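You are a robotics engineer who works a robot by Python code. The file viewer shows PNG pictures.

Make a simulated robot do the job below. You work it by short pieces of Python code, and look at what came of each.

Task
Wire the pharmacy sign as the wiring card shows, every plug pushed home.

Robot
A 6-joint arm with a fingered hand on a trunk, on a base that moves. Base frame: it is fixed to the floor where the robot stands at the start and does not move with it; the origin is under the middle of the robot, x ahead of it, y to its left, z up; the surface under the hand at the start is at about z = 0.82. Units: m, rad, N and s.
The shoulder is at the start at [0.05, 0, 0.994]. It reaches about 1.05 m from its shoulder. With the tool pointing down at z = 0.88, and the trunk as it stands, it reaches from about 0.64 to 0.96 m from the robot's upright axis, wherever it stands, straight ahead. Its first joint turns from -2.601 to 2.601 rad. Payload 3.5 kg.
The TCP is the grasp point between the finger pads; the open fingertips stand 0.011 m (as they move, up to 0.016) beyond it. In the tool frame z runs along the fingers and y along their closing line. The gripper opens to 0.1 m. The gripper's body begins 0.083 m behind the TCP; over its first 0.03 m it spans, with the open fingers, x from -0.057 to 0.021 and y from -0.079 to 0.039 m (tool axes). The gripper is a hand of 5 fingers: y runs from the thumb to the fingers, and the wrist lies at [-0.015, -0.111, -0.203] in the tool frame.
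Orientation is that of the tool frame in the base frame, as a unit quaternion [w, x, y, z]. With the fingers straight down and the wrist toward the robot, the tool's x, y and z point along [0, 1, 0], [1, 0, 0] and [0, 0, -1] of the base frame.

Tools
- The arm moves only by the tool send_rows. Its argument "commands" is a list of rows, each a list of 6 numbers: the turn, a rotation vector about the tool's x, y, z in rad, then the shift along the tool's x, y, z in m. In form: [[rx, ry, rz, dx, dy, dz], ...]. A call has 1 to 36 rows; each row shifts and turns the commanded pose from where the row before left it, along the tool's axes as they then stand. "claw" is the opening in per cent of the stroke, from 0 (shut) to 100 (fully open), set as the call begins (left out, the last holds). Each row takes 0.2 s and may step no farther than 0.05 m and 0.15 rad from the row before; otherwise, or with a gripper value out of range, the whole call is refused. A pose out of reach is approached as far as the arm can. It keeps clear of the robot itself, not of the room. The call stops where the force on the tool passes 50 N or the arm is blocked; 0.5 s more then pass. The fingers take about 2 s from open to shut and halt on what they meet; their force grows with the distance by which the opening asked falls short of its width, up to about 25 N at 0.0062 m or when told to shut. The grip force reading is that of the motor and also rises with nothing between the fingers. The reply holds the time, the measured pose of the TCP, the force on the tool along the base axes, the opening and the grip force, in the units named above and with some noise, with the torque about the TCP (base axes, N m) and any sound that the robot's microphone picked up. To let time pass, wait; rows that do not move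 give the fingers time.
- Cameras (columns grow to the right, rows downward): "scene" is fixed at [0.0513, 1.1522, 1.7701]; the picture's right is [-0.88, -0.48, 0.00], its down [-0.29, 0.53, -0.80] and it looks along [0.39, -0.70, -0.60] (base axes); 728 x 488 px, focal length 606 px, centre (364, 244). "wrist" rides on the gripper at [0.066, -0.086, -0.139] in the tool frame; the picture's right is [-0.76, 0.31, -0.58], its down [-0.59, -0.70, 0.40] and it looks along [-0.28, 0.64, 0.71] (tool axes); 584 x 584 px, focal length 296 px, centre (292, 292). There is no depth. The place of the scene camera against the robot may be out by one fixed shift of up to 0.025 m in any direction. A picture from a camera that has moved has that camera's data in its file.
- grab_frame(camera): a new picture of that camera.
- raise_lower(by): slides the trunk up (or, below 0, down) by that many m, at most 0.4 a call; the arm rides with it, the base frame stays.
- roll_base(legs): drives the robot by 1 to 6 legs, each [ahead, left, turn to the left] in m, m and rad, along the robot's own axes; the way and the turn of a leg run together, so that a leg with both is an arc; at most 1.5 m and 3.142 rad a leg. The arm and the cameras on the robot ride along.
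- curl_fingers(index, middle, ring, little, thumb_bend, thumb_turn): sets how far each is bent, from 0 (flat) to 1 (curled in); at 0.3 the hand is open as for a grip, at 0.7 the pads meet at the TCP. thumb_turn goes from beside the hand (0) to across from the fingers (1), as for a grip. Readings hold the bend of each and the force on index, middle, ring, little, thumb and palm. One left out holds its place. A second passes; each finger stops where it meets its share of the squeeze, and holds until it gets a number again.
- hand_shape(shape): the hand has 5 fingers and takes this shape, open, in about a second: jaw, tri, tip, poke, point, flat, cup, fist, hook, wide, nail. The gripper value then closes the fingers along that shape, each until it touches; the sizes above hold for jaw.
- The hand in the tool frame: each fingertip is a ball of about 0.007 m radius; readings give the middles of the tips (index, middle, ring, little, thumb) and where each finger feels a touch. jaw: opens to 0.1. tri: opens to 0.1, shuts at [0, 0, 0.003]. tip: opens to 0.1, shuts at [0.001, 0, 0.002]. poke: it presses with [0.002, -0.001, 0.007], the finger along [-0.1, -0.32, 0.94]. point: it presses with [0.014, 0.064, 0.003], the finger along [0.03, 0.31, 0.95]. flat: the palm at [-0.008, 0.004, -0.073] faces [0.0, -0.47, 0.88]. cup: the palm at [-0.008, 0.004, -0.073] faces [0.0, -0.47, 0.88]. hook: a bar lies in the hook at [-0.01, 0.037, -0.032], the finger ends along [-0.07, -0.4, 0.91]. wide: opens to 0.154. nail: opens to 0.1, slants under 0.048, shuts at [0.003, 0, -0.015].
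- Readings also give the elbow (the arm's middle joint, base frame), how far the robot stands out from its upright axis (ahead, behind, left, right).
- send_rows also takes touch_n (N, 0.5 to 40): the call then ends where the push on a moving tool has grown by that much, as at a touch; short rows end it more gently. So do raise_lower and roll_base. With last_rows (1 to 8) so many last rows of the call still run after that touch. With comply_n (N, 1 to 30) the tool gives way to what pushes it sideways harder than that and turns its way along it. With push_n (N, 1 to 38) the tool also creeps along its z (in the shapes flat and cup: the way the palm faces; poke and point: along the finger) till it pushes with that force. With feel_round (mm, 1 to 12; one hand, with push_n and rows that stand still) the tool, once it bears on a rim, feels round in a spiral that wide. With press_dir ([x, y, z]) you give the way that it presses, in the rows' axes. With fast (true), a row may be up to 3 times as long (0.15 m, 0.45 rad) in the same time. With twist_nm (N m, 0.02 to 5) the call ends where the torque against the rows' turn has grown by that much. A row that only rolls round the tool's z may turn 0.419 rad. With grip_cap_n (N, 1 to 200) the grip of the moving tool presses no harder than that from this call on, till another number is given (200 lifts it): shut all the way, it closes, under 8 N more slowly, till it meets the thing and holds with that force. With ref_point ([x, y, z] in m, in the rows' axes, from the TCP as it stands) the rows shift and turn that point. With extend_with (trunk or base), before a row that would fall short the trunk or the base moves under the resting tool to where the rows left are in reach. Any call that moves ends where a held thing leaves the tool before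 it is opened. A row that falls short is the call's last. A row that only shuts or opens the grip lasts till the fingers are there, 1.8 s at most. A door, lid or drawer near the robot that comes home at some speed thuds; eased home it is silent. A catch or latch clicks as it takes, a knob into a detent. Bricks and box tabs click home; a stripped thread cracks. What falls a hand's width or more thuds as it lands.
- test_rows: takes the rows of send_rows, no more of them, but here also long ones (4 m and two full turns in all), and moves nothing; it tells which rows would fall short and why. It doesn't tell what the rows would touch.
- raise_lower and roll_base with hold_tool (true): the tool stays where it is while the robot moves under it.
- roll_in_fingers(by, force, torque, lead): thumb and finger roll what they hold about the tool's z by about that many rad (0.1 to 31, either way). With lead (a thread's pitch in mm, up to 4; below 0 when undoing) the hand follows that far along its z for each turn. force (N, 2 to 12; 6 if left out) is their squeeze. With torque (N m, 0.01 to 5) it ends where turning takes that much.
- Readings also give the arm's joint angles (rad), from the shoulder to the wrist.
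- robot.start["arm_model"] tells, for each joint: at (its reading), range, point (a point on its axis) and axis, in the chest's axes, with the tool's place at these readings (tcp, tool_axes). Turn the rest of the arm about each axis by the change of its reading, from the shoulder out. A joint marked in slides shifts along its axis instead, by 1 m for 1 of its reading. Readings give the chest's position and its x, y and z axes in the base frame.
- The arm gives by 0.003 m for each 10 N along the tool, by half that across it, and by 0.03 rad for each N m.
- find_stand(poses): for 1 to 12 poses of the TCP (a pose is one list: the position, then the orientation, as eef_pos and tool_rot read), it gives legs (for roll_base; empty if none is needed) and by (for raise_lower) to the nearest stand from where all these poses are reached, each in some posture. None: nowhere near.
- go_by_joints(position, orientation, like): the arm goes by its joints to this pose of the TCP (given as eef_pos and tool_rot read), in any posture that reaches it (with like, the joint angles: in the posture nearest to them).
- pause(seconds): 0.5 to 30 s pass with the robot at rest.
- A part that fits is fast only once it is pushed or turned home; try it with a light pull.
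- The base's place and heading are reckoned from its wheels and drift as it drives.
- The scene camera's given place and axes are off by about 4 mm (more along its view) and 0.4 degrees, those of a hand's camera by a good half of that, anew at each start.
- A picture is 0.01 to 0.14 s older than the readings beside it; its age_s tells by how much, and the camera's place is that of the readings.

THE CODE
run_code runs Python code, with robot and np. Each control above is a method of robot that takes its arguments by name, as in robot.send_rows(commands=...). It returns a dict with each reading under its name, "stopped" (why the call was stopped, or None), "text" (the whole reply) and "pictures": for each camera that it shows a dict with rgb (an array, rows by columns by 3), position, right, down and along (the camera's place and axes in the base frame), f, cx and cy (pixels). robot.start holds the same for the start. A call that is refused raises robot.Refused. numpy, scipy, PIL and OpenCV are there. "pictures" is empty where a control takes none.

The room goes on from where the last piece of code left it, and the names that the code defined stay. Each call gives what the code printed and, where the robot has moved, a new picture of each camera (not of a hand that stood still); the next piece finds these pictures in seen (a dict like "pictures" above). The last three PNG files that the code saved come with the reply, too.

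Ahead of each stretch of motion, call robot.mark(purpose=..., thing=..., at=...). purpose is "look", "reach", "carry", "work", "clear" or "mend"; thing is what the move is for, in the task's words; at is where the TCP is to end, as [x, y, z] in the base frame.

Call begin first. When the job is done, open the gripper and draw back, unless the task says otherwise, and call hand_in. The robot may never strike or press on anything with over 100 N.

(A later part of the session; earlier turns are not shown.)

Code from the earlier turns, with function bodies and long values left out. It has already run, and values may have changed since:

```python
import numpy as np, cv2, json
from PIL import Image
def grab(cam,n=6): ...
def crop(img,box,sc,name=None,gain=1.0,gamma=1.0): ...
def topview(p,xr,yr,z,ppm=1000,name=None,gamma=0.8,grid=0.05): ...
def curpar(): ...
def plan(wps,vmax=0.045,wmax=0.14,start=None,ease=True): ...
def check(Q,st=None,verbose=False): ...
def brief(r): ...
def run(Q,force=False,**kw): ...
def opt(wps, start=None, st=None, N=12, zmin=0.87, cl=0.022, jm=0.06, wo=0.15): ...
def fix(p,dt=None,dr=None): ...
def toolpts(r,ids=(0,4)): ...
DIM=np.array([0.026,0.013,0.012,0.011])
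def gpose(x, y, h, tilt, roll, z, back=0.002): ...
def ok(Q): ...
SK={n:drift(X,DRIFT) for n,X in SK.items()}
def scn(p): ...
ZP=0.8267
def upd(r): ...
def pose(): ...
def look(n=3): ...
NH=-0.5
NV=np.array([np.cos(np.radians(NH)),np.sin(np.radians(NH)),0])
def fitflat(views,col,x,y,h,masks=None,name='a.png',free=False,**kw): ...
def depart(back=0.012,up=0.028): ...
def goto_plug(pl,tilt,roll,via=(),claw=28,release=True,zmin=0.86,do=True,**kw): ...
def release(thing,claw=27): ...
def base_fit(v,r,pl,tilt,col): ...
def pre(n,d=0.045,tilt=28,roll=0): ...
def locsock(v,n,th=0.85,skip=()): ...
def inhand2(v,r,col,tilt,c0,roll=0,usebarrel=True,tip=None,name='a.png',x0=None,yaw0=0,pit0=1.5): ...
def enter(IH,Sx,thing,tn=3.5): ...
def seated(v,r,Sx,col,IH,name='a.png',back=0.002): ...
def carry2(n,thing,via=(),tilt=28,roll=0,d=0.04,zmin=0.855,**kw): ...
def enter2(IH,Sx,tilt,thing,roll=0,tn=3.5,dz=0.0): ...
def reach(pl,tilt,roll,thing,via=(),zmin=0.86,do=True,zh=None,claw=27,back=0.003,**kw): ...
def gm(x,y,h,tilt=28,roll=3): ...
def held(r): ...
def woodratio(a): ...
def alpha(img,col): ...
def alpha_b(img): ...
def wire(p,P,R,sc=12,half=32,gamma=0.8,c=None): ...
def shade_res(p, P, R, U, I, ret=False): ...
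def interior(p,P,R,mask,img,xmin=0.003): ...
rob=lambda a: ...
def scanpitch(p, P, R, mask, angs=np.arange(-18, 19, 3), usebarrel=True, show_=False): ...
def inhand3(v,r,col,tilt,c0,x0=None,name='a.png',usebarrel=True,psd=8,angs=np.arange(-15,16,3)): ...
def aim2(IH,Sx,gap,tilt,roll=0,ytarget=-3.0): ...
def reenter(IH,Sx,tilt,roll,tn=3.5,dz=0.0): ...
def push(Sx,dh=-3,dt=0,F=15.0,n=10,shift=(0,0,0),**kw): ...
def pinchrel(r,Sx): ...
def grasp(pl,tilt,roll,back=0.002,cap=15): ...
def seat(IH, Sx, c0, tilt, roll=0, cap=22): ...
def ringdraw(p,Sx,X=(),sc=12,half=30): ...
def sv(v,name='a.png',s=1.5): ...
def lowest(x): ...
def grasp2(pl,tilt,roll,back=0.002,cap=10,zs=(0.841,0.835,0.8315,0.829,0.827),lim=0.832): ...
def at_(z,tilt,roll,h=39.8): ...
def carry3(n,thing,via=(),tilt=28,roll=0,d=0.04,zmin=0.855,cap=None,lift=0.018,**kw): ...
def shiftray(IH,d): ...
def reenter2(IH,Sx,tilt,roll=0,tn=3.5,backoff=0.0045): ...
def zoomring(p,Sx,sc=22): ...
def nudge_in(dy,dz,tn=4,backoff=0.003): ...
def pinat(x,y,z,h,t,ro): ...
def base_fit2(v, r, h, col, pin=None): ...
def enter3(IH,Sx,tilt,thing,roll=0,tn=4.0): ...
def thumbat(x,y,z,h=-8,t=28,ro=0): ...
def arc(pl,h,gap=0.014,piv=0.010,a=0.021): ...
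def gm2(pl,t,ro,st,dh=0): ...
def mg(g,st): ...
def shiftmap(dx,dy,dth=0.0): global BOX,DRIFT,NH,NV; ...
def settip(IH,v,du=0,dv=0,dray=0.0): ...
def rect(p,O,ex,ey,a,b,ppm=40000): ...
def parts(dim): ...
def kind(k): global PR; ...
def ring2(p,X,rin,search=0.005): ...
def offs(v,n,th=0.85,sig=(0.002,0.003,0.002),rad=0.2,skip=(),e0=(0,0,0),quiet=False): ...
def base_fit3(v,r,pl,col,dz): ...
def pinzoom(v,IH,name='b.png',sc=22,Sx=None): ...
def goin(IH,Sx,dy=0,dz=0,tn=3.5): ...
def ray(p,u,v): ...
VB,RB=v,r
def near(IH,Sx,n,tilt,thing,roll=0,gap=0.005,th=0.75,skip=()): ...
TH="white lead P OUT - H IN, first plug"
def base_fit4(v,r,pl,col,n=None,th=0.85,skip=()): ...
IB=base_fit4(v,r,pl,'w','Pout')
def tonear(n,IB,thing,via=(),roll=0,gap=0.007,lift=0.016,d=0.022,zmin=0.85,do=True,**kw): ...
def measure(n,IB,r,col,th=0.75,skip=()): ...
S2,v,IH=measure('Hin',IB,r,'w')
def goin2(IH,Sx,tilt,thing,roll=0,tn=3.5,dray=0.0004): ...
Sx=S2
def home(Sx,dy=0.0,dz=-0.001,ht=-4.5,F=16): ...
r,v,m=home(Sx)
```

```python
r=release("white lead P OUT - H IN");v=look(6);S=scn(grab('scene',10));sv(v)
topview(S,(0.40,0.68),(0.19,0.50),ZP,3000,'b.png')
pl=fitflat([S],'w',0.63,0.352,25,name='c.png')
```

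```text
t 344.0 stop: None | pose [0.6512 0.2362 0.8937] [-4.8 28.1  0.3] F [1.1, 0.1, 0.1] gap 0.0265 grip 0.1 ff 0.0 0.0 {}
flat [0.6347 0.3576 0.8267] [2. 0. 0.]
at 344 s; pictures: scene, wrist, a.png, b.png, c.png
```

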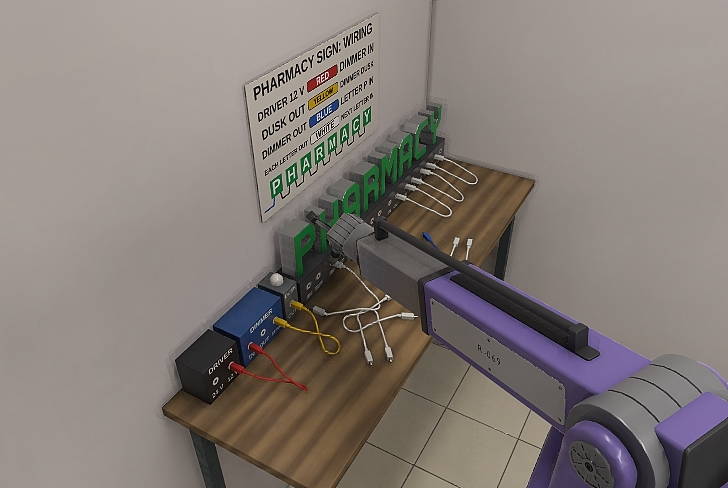

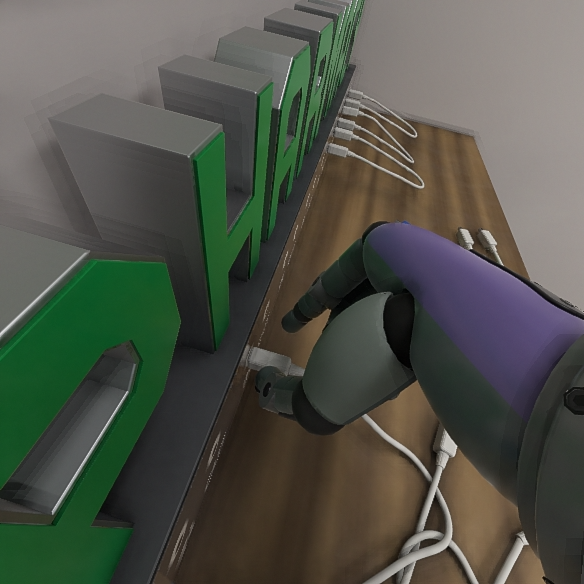

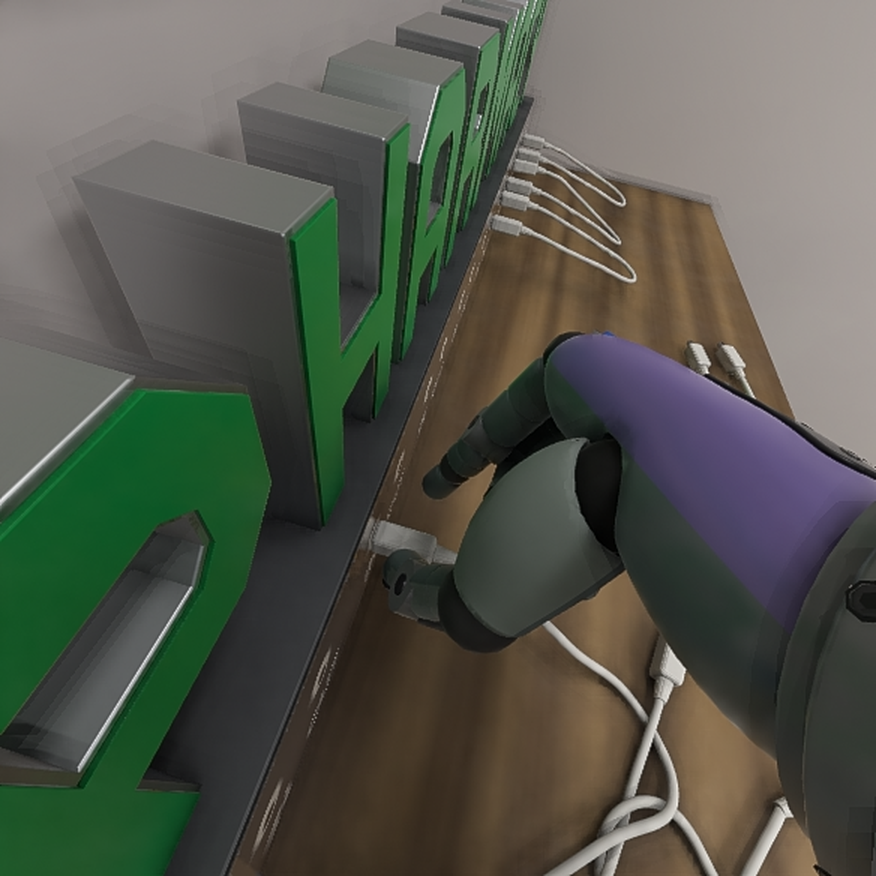

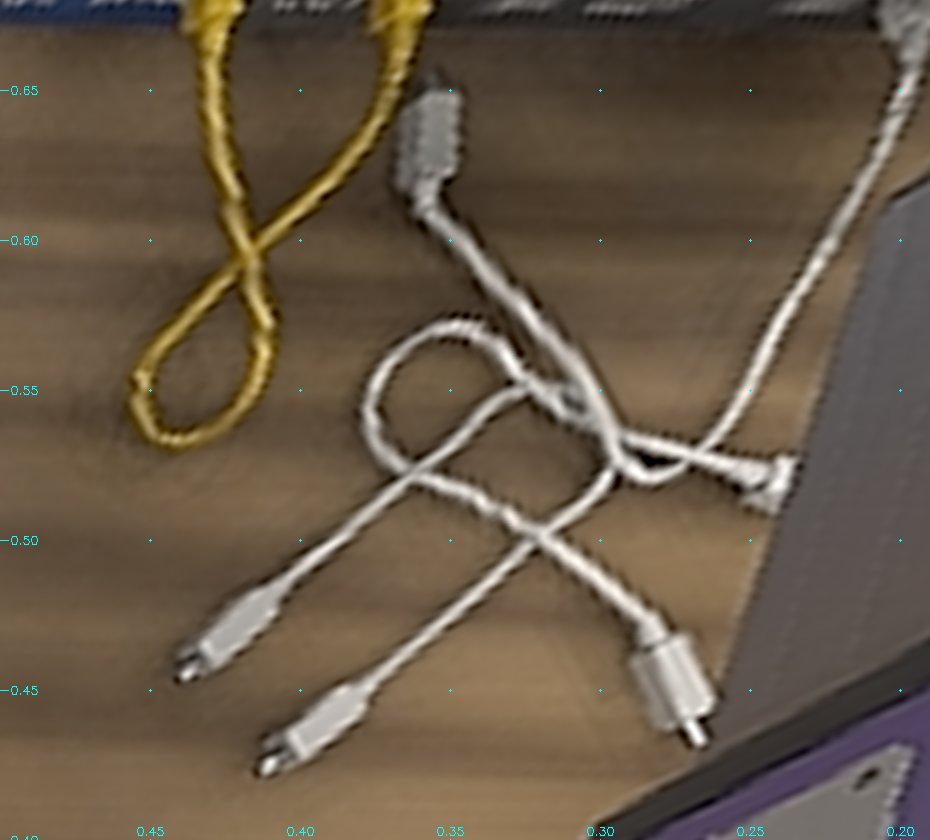

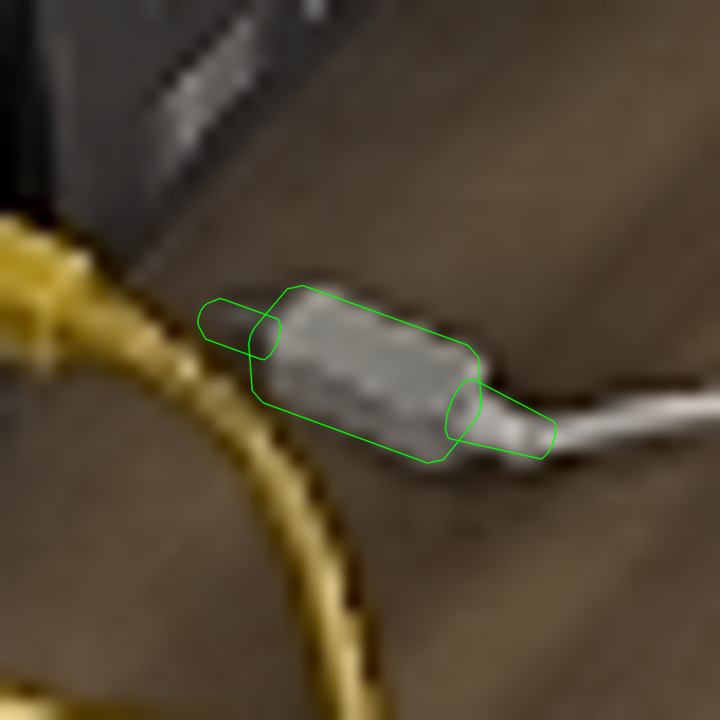

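```python
TH="white lead P OUT - H IN, second plug"
pl=np.array([0.633,0.3555,0.]);print(gm(*pl,28,2))
r=reach(pl,28,2,TH,via=[[0.632,0.30,0.888,-2,28,1]],claw=26,back=0.004)
v=look(6);pl=fitflat([fix(v)],'w',*pl,name='b.png');sv(v);print(r['fingertips'])
```

```text
0.57  0.60/1 c0.017
rows 6 margin 0.576 joint 3 row 3 clear (0.0367, 'table', 5) row 5 max joint step 0.06
rows 6 margin 0.576 joint 3 row 3 clear (0.0367, 'table', 5) row 5 max joint step 0.06
t 345.6 stop: None | pose [0.6272 0.358  0.8518] [ 0.1 27.9  1.9] F [0.6, -0.1, 0.4] gap 0.0263 grip 0.0 ff 0.1 0.0 {}
flat [0.6332 0.358  0.8267] [-5.7 -0.  -0. ]
[[-0.0003, 0.02, 0.0037], [-0.0089, -0.0118, -0.0322], [-0.0225, -0.0172, -0.0408], [-0.0345, -0.0162, -0.0488], [-0.0006, -0.0209, 0.0019]]
at 346 s; pictures: scene, wrist, b.png, a.png
```

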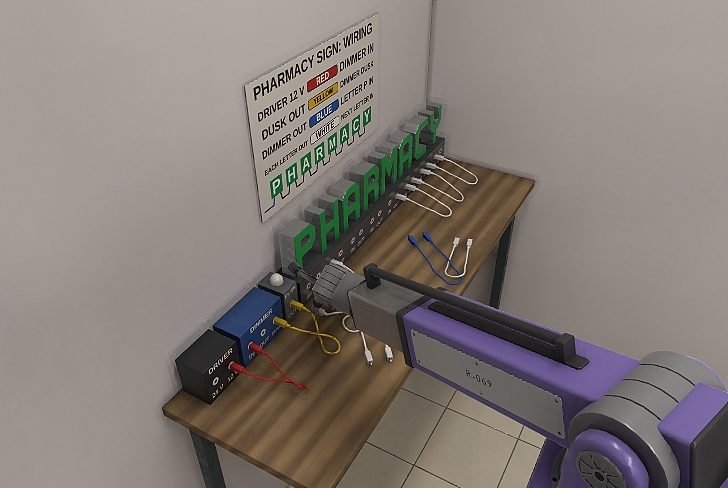

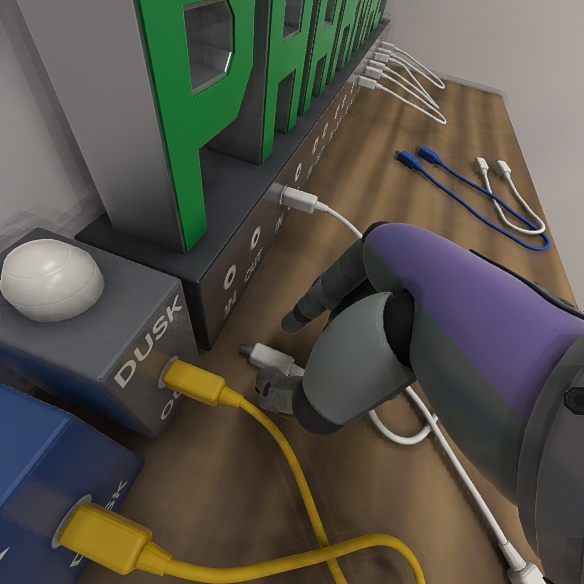

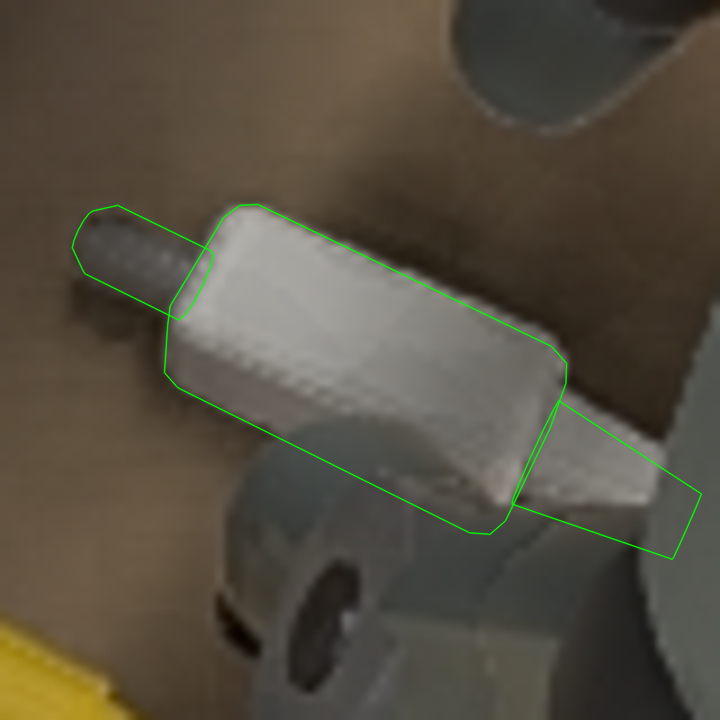

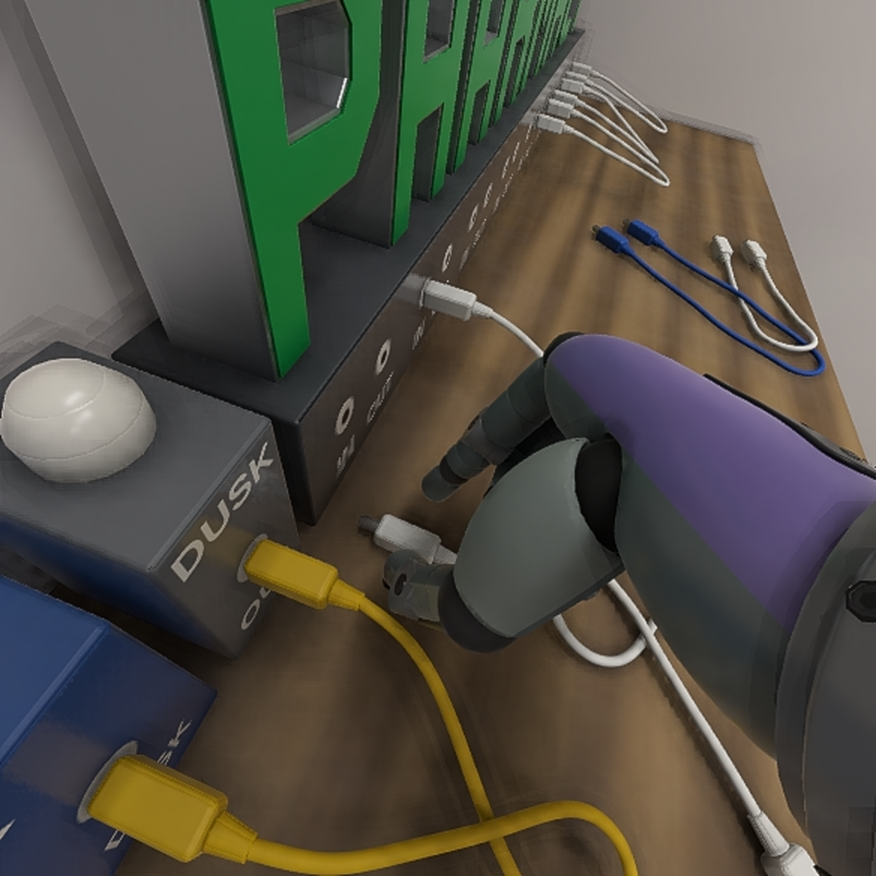

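```python
pl[2]=-5.0
r,vg=grasp2(pl,28,1.5,cap=11,zs=(0.841,0.835,0.8315,0.829,0.8265));v=look(6);IB=base_fit4(v,r,pl,'w','Pout',skip=('Hin','duskOUT','dDUSK'))
```

```text
rows 5 margin 0.563 joint 1 row 4 clear (0.0133, 'table', 5) row 4 max joint step 0.01
t 347.5 stop: stopped in row 5: the force on the tool changed by as much as was asked; the commanded pose now lies on the row's line, as far along as the tool got | pose [0.6304 0.3585 0.8331] [-4.9 28.2  1.3] F [0.3, -0.6, 0.3] gap 0.0249 grip 0.1 ff 0.0 0.0 {}
tips [0.8292 0.8312]
t 349.5 stop: None | pose [0.6305 0.3586 0.8329] [-4.9 28.2  1.2] F [-0.6, -0.5, 0.1] gap 0.0077 grip 4.7 ff 4.3 4.4 {'mean force': [-0.13, -0.29, 0.31]}
[[0.001, 0.0081, 0.0032], None, None, None, [-0.0004, -0.0039, 0.002]] [0.0012, 0.0133, 0.0028] [0.0001, -0.0106, 0.0034]
Pout offset mm [-0.2 -1.8  0.1] sd [0.3 1.  0.9] {'Pin': 0.94, 'Pout': 0.94} rms 0.25
on table: c [0.5 1.8 7.1] tip [21.   0.6 18.2] ypr [ 2.9 -0.2 -3.5] pinch in plug [-1.8  0.3  3.6]
at 349 s; pictures: scene, wrist, a.png
```

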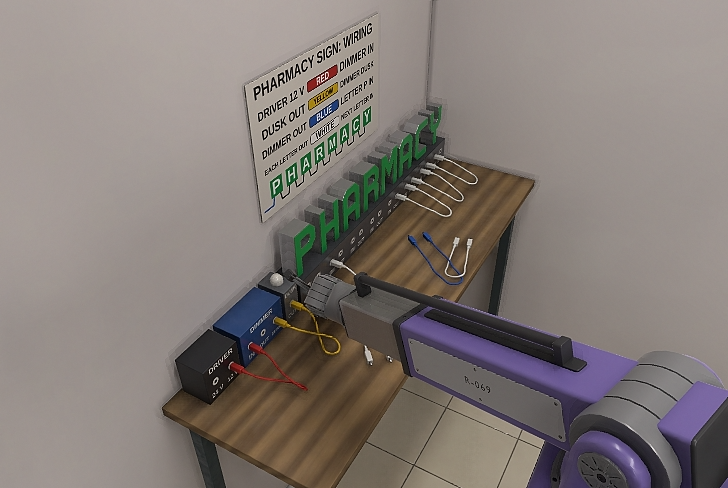

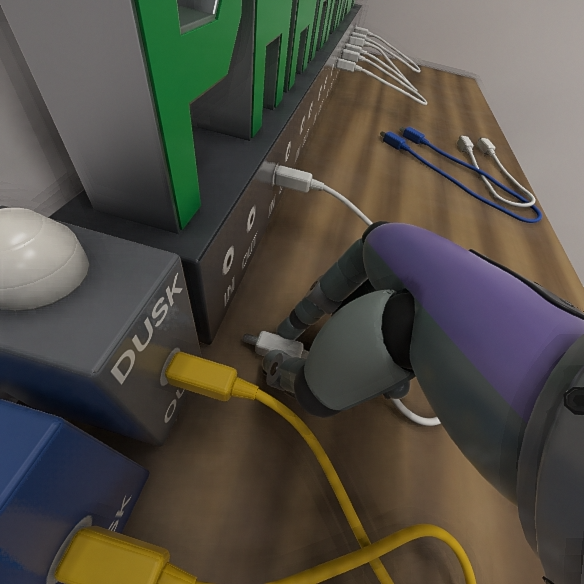

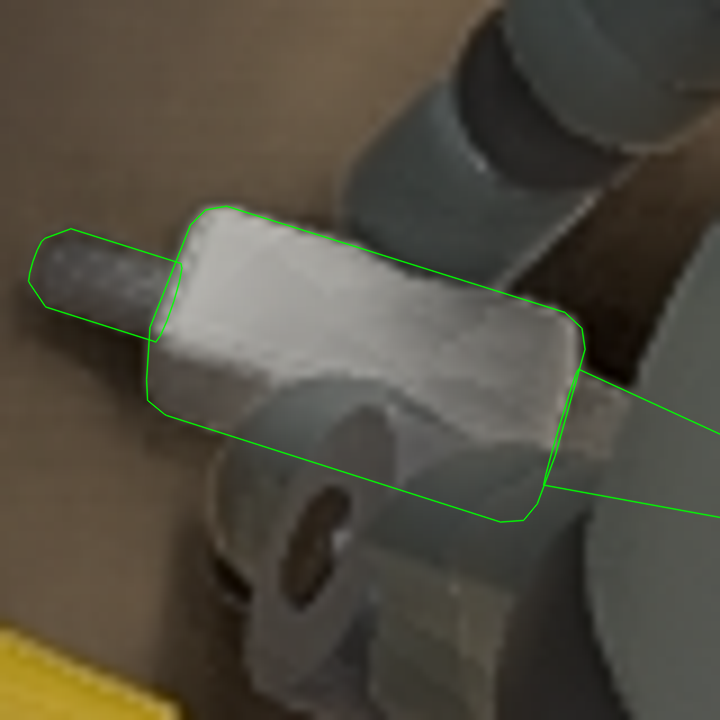

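```python
IB['x'][3]=1.0
r=tonear('Pout',IB,TH,via=[[0.628,0.33,0.858,-4,28,1]],d=0.016,lift=0.008,zmin=0.84)
S2,v,IH=measure('Pout',IB,r,'w',skip=('Hin','duskOUT','dDUSK'))
```

```text
rows 7 margin 0.612 joint 1 row 0 clear (0.0297, 'base', 2) row 6 max joint step 0.08
rows 8 margin 0.581 joint 1 row 0 clear (0.0253, 'table', 5) row 0 max joint step 0.08
t 351.3 stop: None | pose [0.6404 0.2958 0.8698] [-4.6 27.2 -0.2] F [0.4, -0.3, -1.0] gap 0.0075 grip 4.6 ff 4.2 4.3 {}
[[0.0009, 0.0093, 0.0027], None, None, None, [0.0006, -0.0041, 0.0029]] [0.0013, 0.012, 0.0027] [0.0011, -0.0104, 0.0033]
Pout offset mm [ 1.   0.2 -0.8] sd [0.2 0.4 0.9] {'Pin': 0.92, 'Pout': 0.9} rms 0.27
in hand c [0.6 1.5 7.3] ypr [ 0.9  0.7 -3.6] contacts [[-1.9, -8.0, 3.7], [-1.9, 5.4, 4.3]] tip [21.2  1.2 18. ]
scan {-15: np.float64(11.4), -12: np.float64(7.3), -9: np.float64(4.1), -6: np.float64(1.8), -3: np.float64(0.4), 0: np.float64(0.0), 3: np.float64(0.4), 6: np.float64(1.9), 9: np.float64(4.8), 12: np.float64(9.5), 15: np.float64(16.3)}
  final c [0.6 1.5 7.3] ypr [ 1.2  1.6 -4.1] pitch sd 2.5 tip [21.4  1.  17.7]
tip-socket mm [-7.2  0.7 -0.4]
at 351 s; pictures: scene, wrist, a.png, b.png
```

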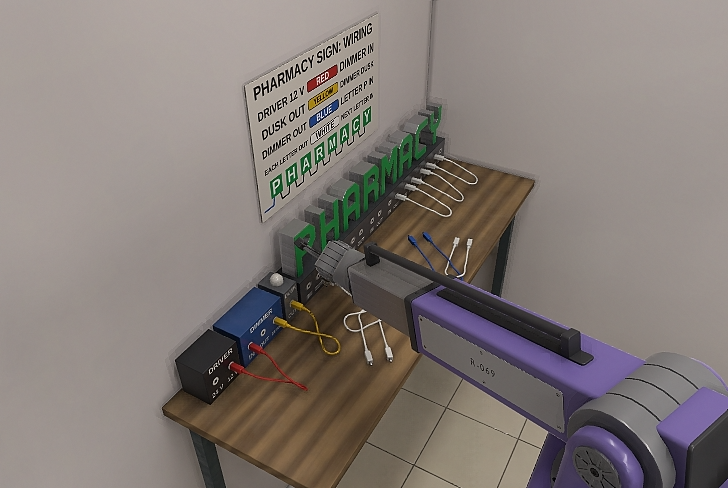

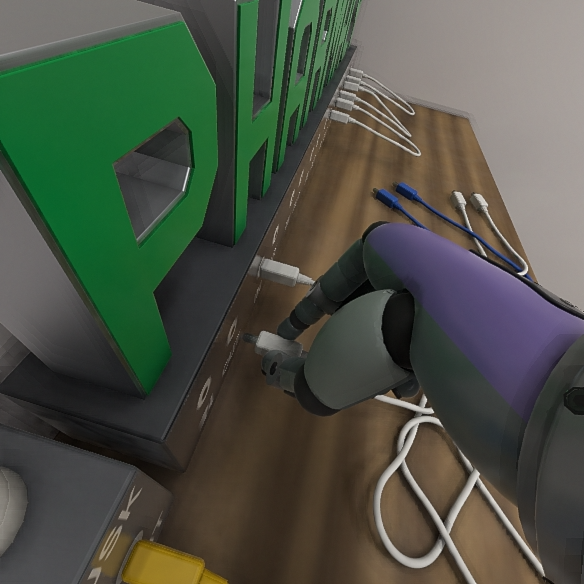

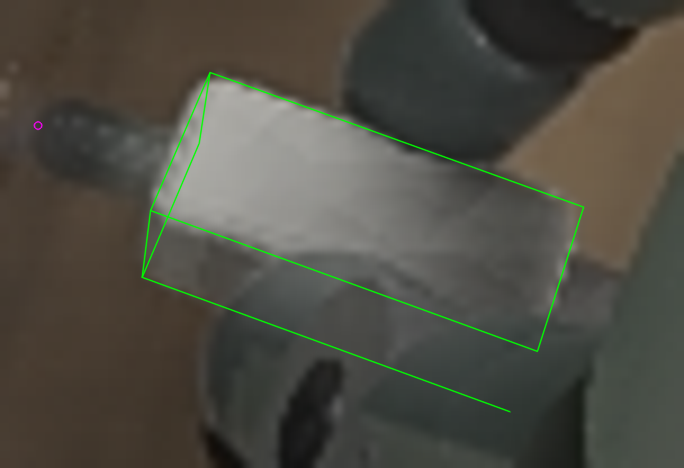

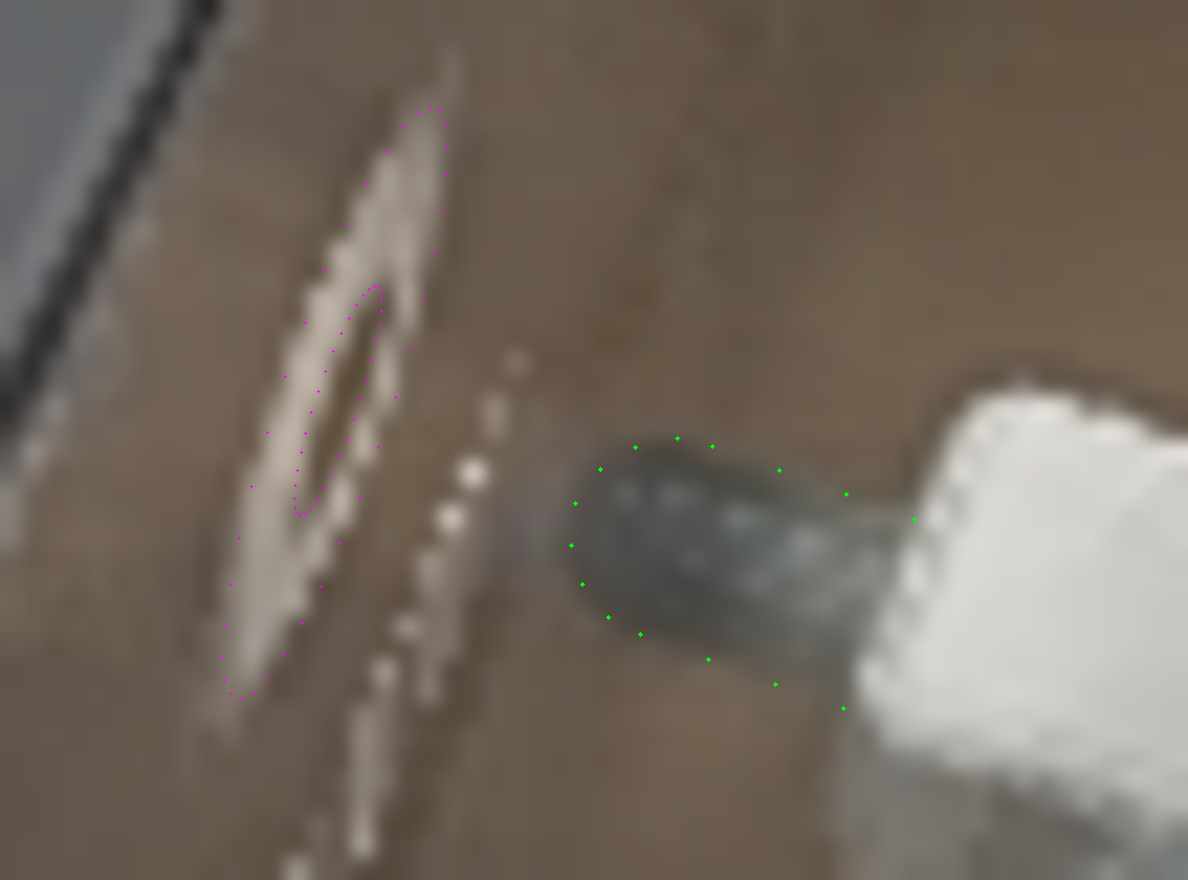

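```python
Sx=S2;r,v=goin2(IH,Sx,28,"white lead's plug into P OUT",dray=0.0002)
```

```text
rows 5 margin 0.642 joint 1 row 0 clear (0.0128, 'base', 2) row 4 max joint step 0.00
t 352.9 stop: stopped in row 5: the force on the tool changed by as much as was asked; the commanded pose now lies on the row's line, as far along as the tool got | pose [0.6501 0.2942 0.8717] [-4.6 27.   0.2] F [0.1, -0.8, 0.0] gap 0.0051 grip 7.4 ff 6.7 6.6 {}
tip-socket mm [ 3.2 -0.7  1.1] None
pinch-socket mm [-21.7   2.7   5.1]
[[0.0005, 0.0059, 0.0037], None, None, None, [0.001, -0.0063, 0.0022]] [0.0025, 0.0106, 0.0034] [0.0008, -0.0082, 0.0015]
at 353 s; pictures: scene, wrist, a.png
```

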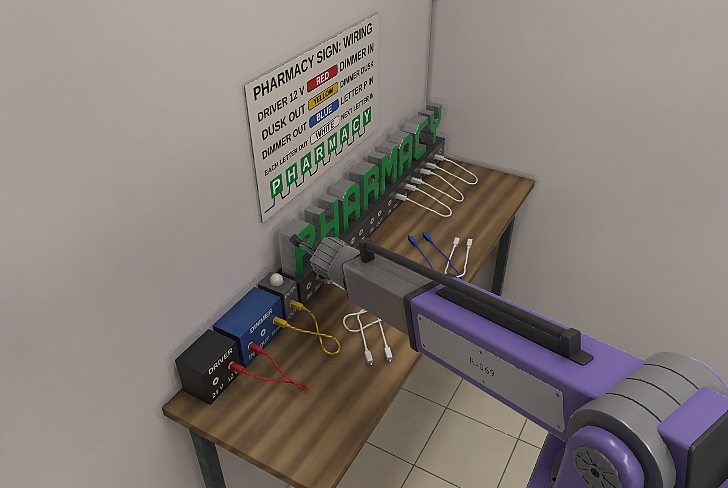

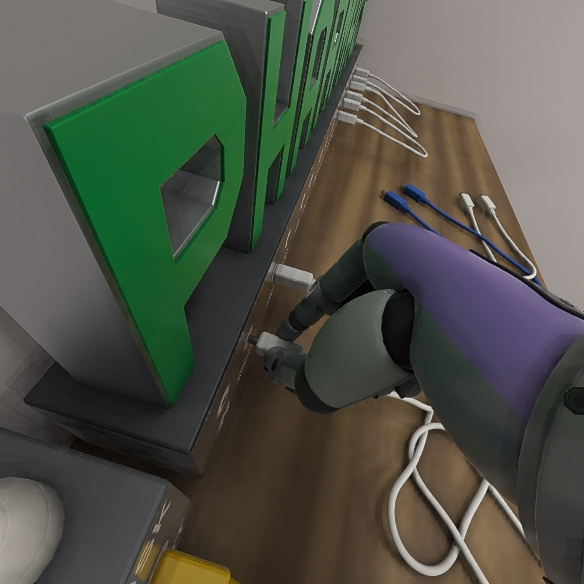

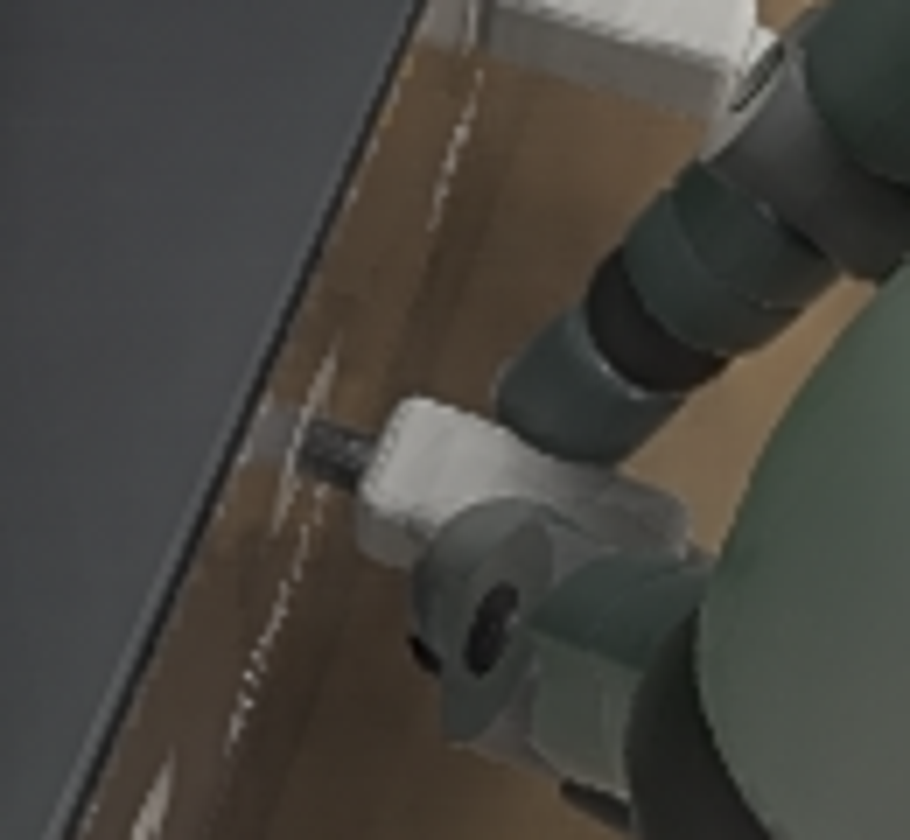

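```python
v2=look(10);b=(236,312,316,392)
IHn=inhand3(v2,r,'w',28,IH['x'][:3],x0=IH['x'],usebarrel=False,name='c.png')
Image.fromarray(np.hstack([np.array(crop(q['rgb'],b,10,gamma=0.65)) for q in (VB,v2)])).save('b.png')
r2=robot.grab_frame(camera='wrist');print({k:r2.get(k) for k in ('touch','fingertips','finger forces','finger_gap','bend')})
```

```text
in hand c [-0.3  0.9  7.3] ypr [-0.9  1.5 -2.9] contacts [[-0.8, -5.2, 3.3], [-1.2, 6.9, 5.5]] tip [20.5  1.3 17.7]
scan {-15: np.float64(10.0), -12: np.float64(6.8), -9: np.float64(4.7), -6: np.float64(2.5), -3: np.float64(0.0), 0: np.float64(0.4), 3: np.float64(1.6), 6: np.float64(3.5), 9: np.float64(6.3), 12: np.float64(11.6), 15: np.float64(20.1)}
  final c [-0.3  0.9  7.3] ypr [-1.1  0.9 -3.3] pitch sd 3.5 tip [20.5  1.3 17.9]
{'touch': None, 'fingertips': None, 'finger forces': None, 'finger_gap': None, 'bend': None}
at 353 s; pictures: c.png, b.png
```

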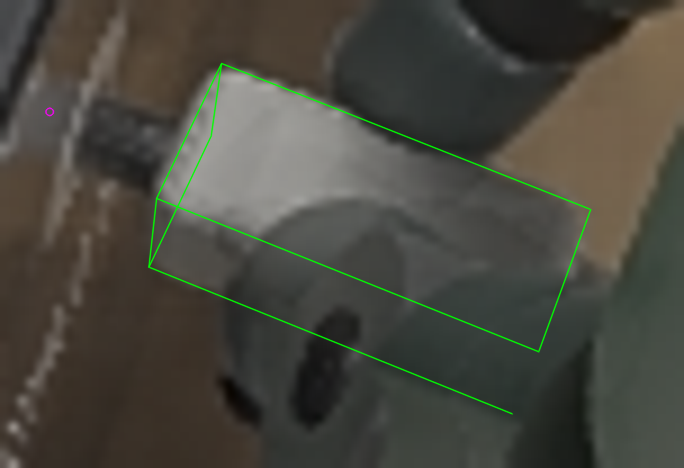

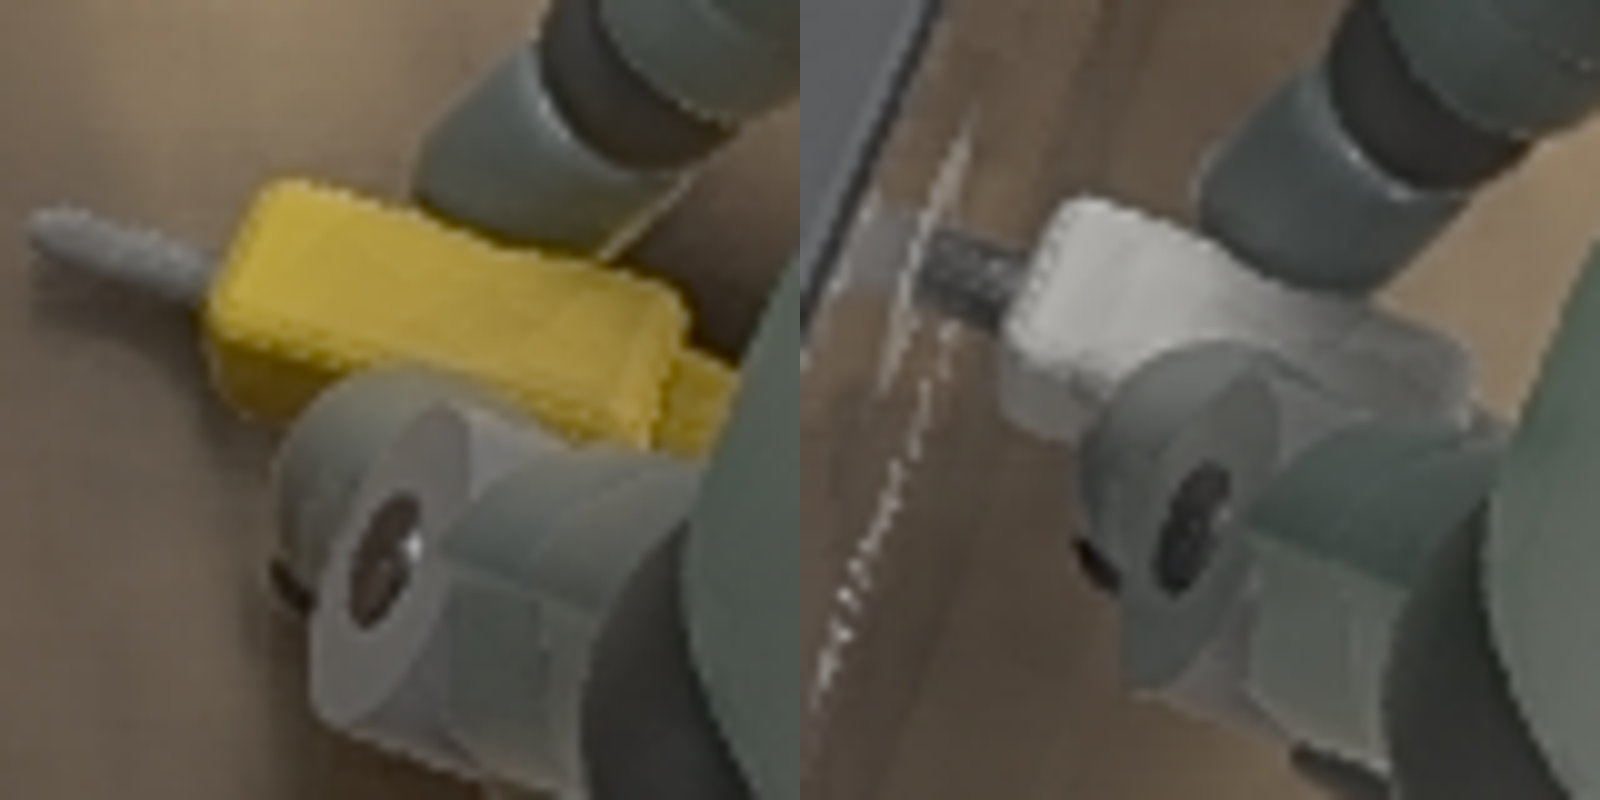

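```python
p=curpar();robot.mark(purpose="mend",thing=TH,at=[0.63,0.294,0.832])
Q=np.array([p+[-0.005,0,-0.0005,0,0,0],p+[-0.012,0,-0.003,0,0.5,0],p+[-0.017,0,-0.014,0,1,0.5],p+[-0.019,0,-0.027,0,1,1],p+[-0.019,0,-0.034,0,1,1.3]])
r=run(Q);print(r.get('touch'))
p=curpar();r=run(np.array([p+[0,0,-0.003,0,0,0],p+[0,0,-0.006,0,0,0]]),touch_n=2.0,force=True);print(r.get('touch'),toolpts(r)[:,2])
v=look(4);crop(v['rgb'],(205,275,335,395),7,name='a.png',gamma=0.8)
```

```text
rows 5 margin 0.589 joint 1 row 4 clear (0.0211, 'table', 5) row 4 max joint step 0.02
t 354.6 stop: None | pose [0.6298 0.2969 0.8363] [-4.6 27.8  1.4] F [-0.2, -0.8, 0.8] gap 0.0051 grip 5.2 ff 4.5 4.5 {}
[[0.0003, 0.0059, 0.0028], None, None, None, [0.0014, -0.0064, 0.0017]]
rows 2 margin 0.577 joint 1 row 1 clear (0.0148, 'table', 5) row 1 max joint step 0.00
t 355.8 stop: stopped in row 2: the force on the tool changed by as much as was asked; the commanded pose now lies on the row's line, as far along as the tool got | pose [0.6309 0.2942 0.833 ] [-4.6 27.8  1.4] F [-0.2, -0.6, 0.7] gap 0.0042 grip 5.4 ff 5.0 6.1 {}
[[0.0015, 0.0062, 0.0028], None, None, None, [0.0001, -0.0064, 0.0043]] [0.8308 0.8308]
at 356 s; pictures: scene, wrist, a.png
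```

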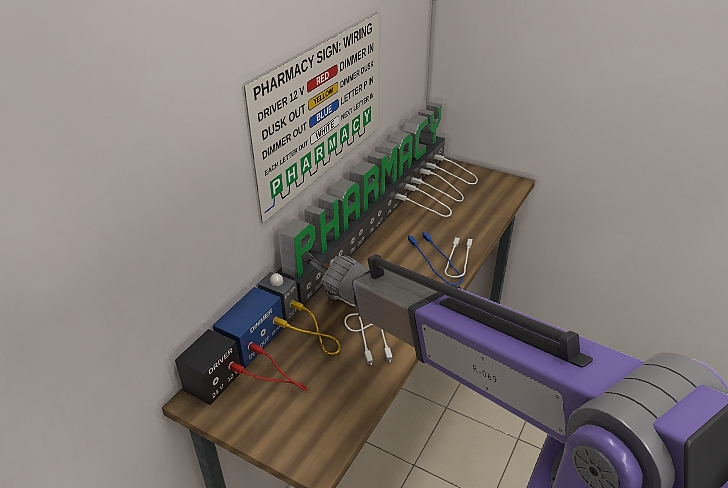

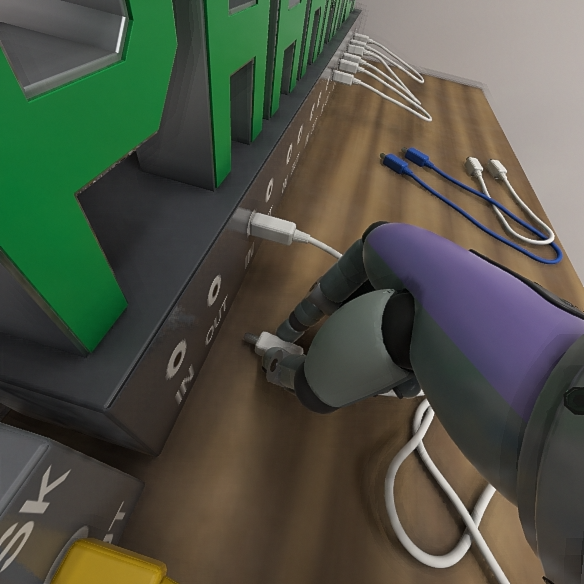

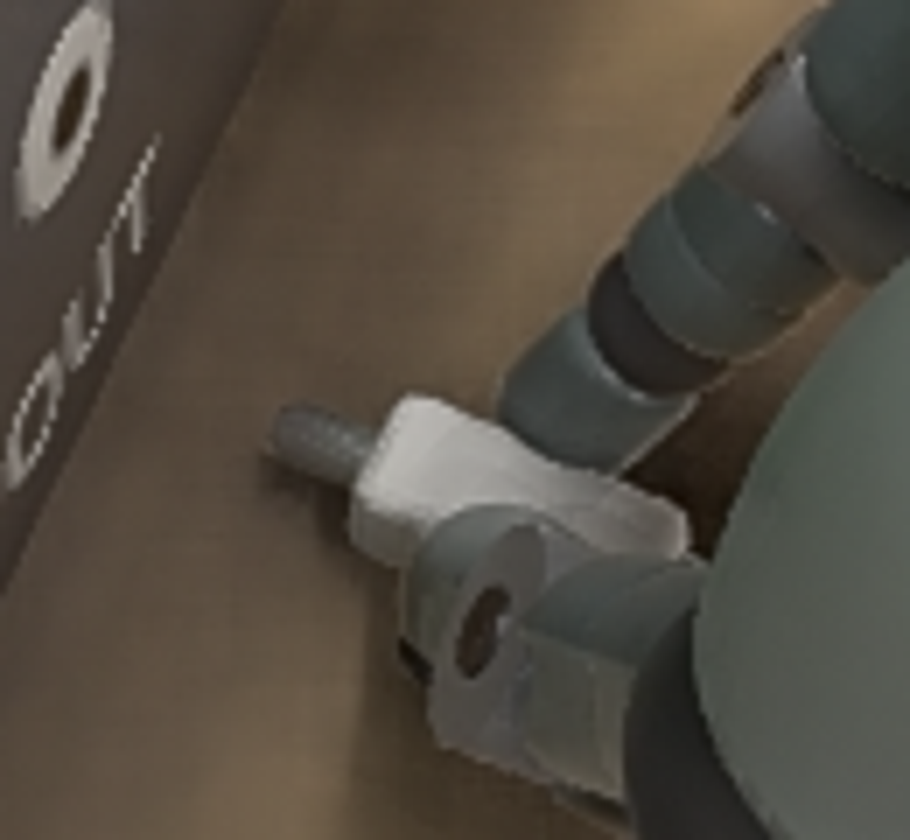

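```python
r=upd(robot.send_rows(commands=[[0.0]*6],claw=26));brief(r)
v=look(6);pl=fitflat([fix(v)],'w',0.634,0.294,-4,name='b.png');Pt,Rt=pose();print(np.round(Rt.T@(np.r_[pl[:2],ZP]-Pt)*1000,1),toolpts(r)[:,2],r['finger forces'])
```

```text
t 357.5 stop: None | pose [0.6299 0.2967 0.8322] [-4.6 27.8  1.4] F [0.4, 0.0, -0.1] gap 0.0292 grip 6.1 ff 0.1 0.1 {'mean force': [0.14, -0.35, 1.3]}
flat [0.6486 0.2973 0.8267] [ 4.7 -0.  -0.2]
[12.  -1.7 12.8] [0.8294 0.8315] [0.1, 0.0, 0.0, 0.0, 0.1, 0.0]
at 358 s; pictures: scene, wrist, b.png
```

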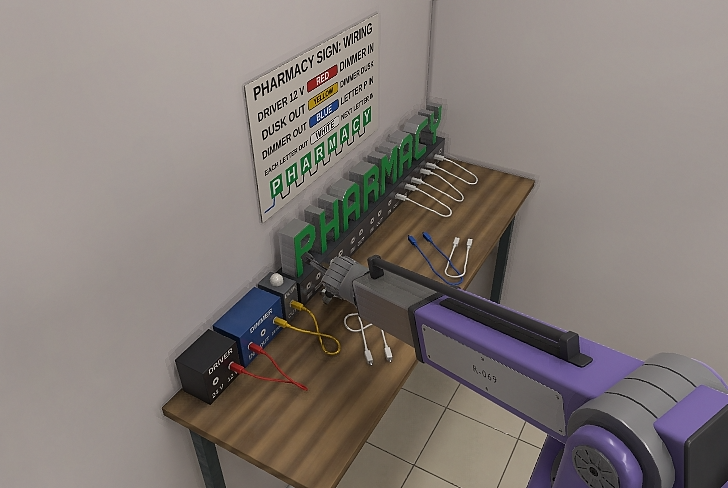

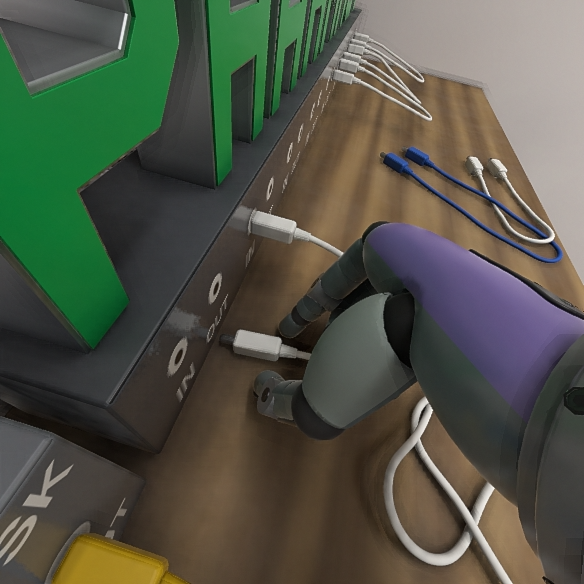

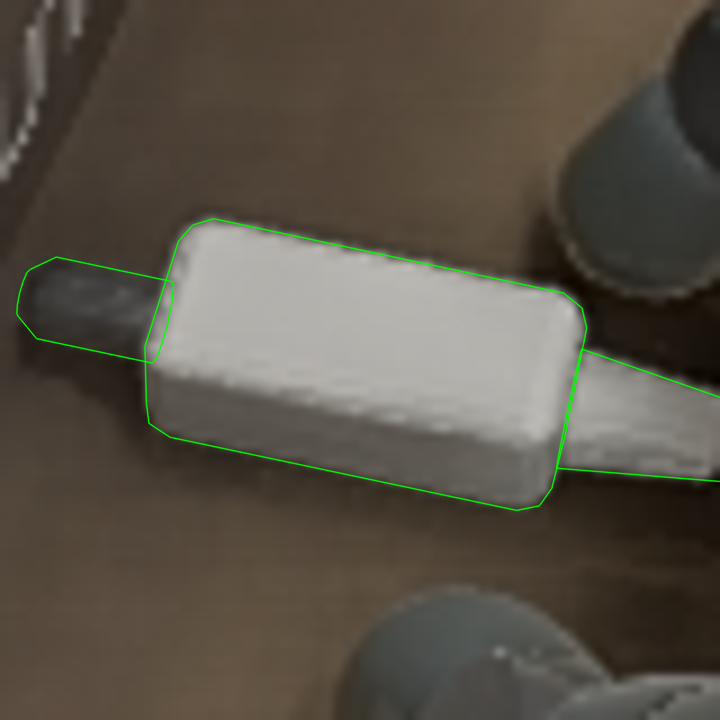

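```python
def grasp3(pl,tilt,roll,back=0.002,cap=11,zs=(0.841,0.835,0.8315,0.829,0.8265),pre_=None,sink=0.0008):
    Q=np.array([gpose(*pl,tilt,roll,z,back) for z in zs]);p=curpar()
    if pre_ is not None: Q=np.vstack([pre_,Q])
    elif np.abs(p[3:]-Q[0,3:]).max()>6:
        m=(p+Q[0])/2;m[:2]=0.3*p[:2]+0.7*Q[0,:2];m[2]=p[2]-0.002;Q=np.vstack([plan([m,Q[0]],ease=False),Q[1:]])
    r=run(Q,touch_n=2.5,force=True);tp=toolpts(r);print('tips',tp[:,2])
    if tp[:,2].min()>0.832: raise Exception('tips stopped high')
    vg=look(2);dn=[float(k) for k in pose()[1].T@np.array([0,0,-sink])]
    r=upd(robot.send_rows(commands=[[0.0]*3+dn,[0.0]*6],claw=0,grip_cap_n=cap));brief(r);print(r.get('touch'),r['fingertips'][0],r['fingertips'][4])
    return r,vg
p=curpar();g=gpose(*pl,28,1.5,0.8315,0.002);m=(p+g)/2;m[2]=p[2]+0.003
r,vg=grasp3(pl,28,1.5,zs=(0.8315,0.829,0.8265),pre_=m);v=look(6);IB=base_fit4(v,r,pl,'w','Pout',th=0.8,skip=('Hin','duskOUT','dDUSK'))
```

```text
rows 4 margin 0.578 joint 1 row 3 clear (0.0133, 'table', 5) row 3 max joint step 0.13
t 359.0 stop: stopped in row 4: the force on the tool changed by as much as was asked; the commanded pose now lies on the row's line, as far along as the tool got | pose [0.6439 0.2979 0.8318] [ 5.  28.   1.5] F [-0.8, 0.1, 0.6] gap 0.0289 grip 0.1 ff 0.1 0.4 {}
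tips [0.8284 0.8288]
t 361.2 stop: None | pose [0.6442 0.2957 0.8313] [ 5.  28.   1.5] F [-0.4, -0.3, 0.6] gap 0.0092 grip 5.3 ff 4.1 4.9 {}
[[0.0006, 0.008, 0.0031], None, None, None, [-0.0007, -0.0043, 0.0041]] [0.0014, 0.0126, 0.0032] [0.0012, -0.0105, 0.0017]
Pout offset mm [ 0.2  0.3 -0.2] sd [0.1 0.2 0.3] {'Pin': 0.89, 'Pout': 0.92, 'Hout': 0.92, 'Ain': 0.86} rms 0.47
on table: c [2.9 1.5 7. ] tip [23.4  0.1 18.1] ypr [ 3.5 -0.5 -2.5] pinch in plug [-3.6  0.5  3.3]
at 361 s; pictures: scene, wrist, a.png
```

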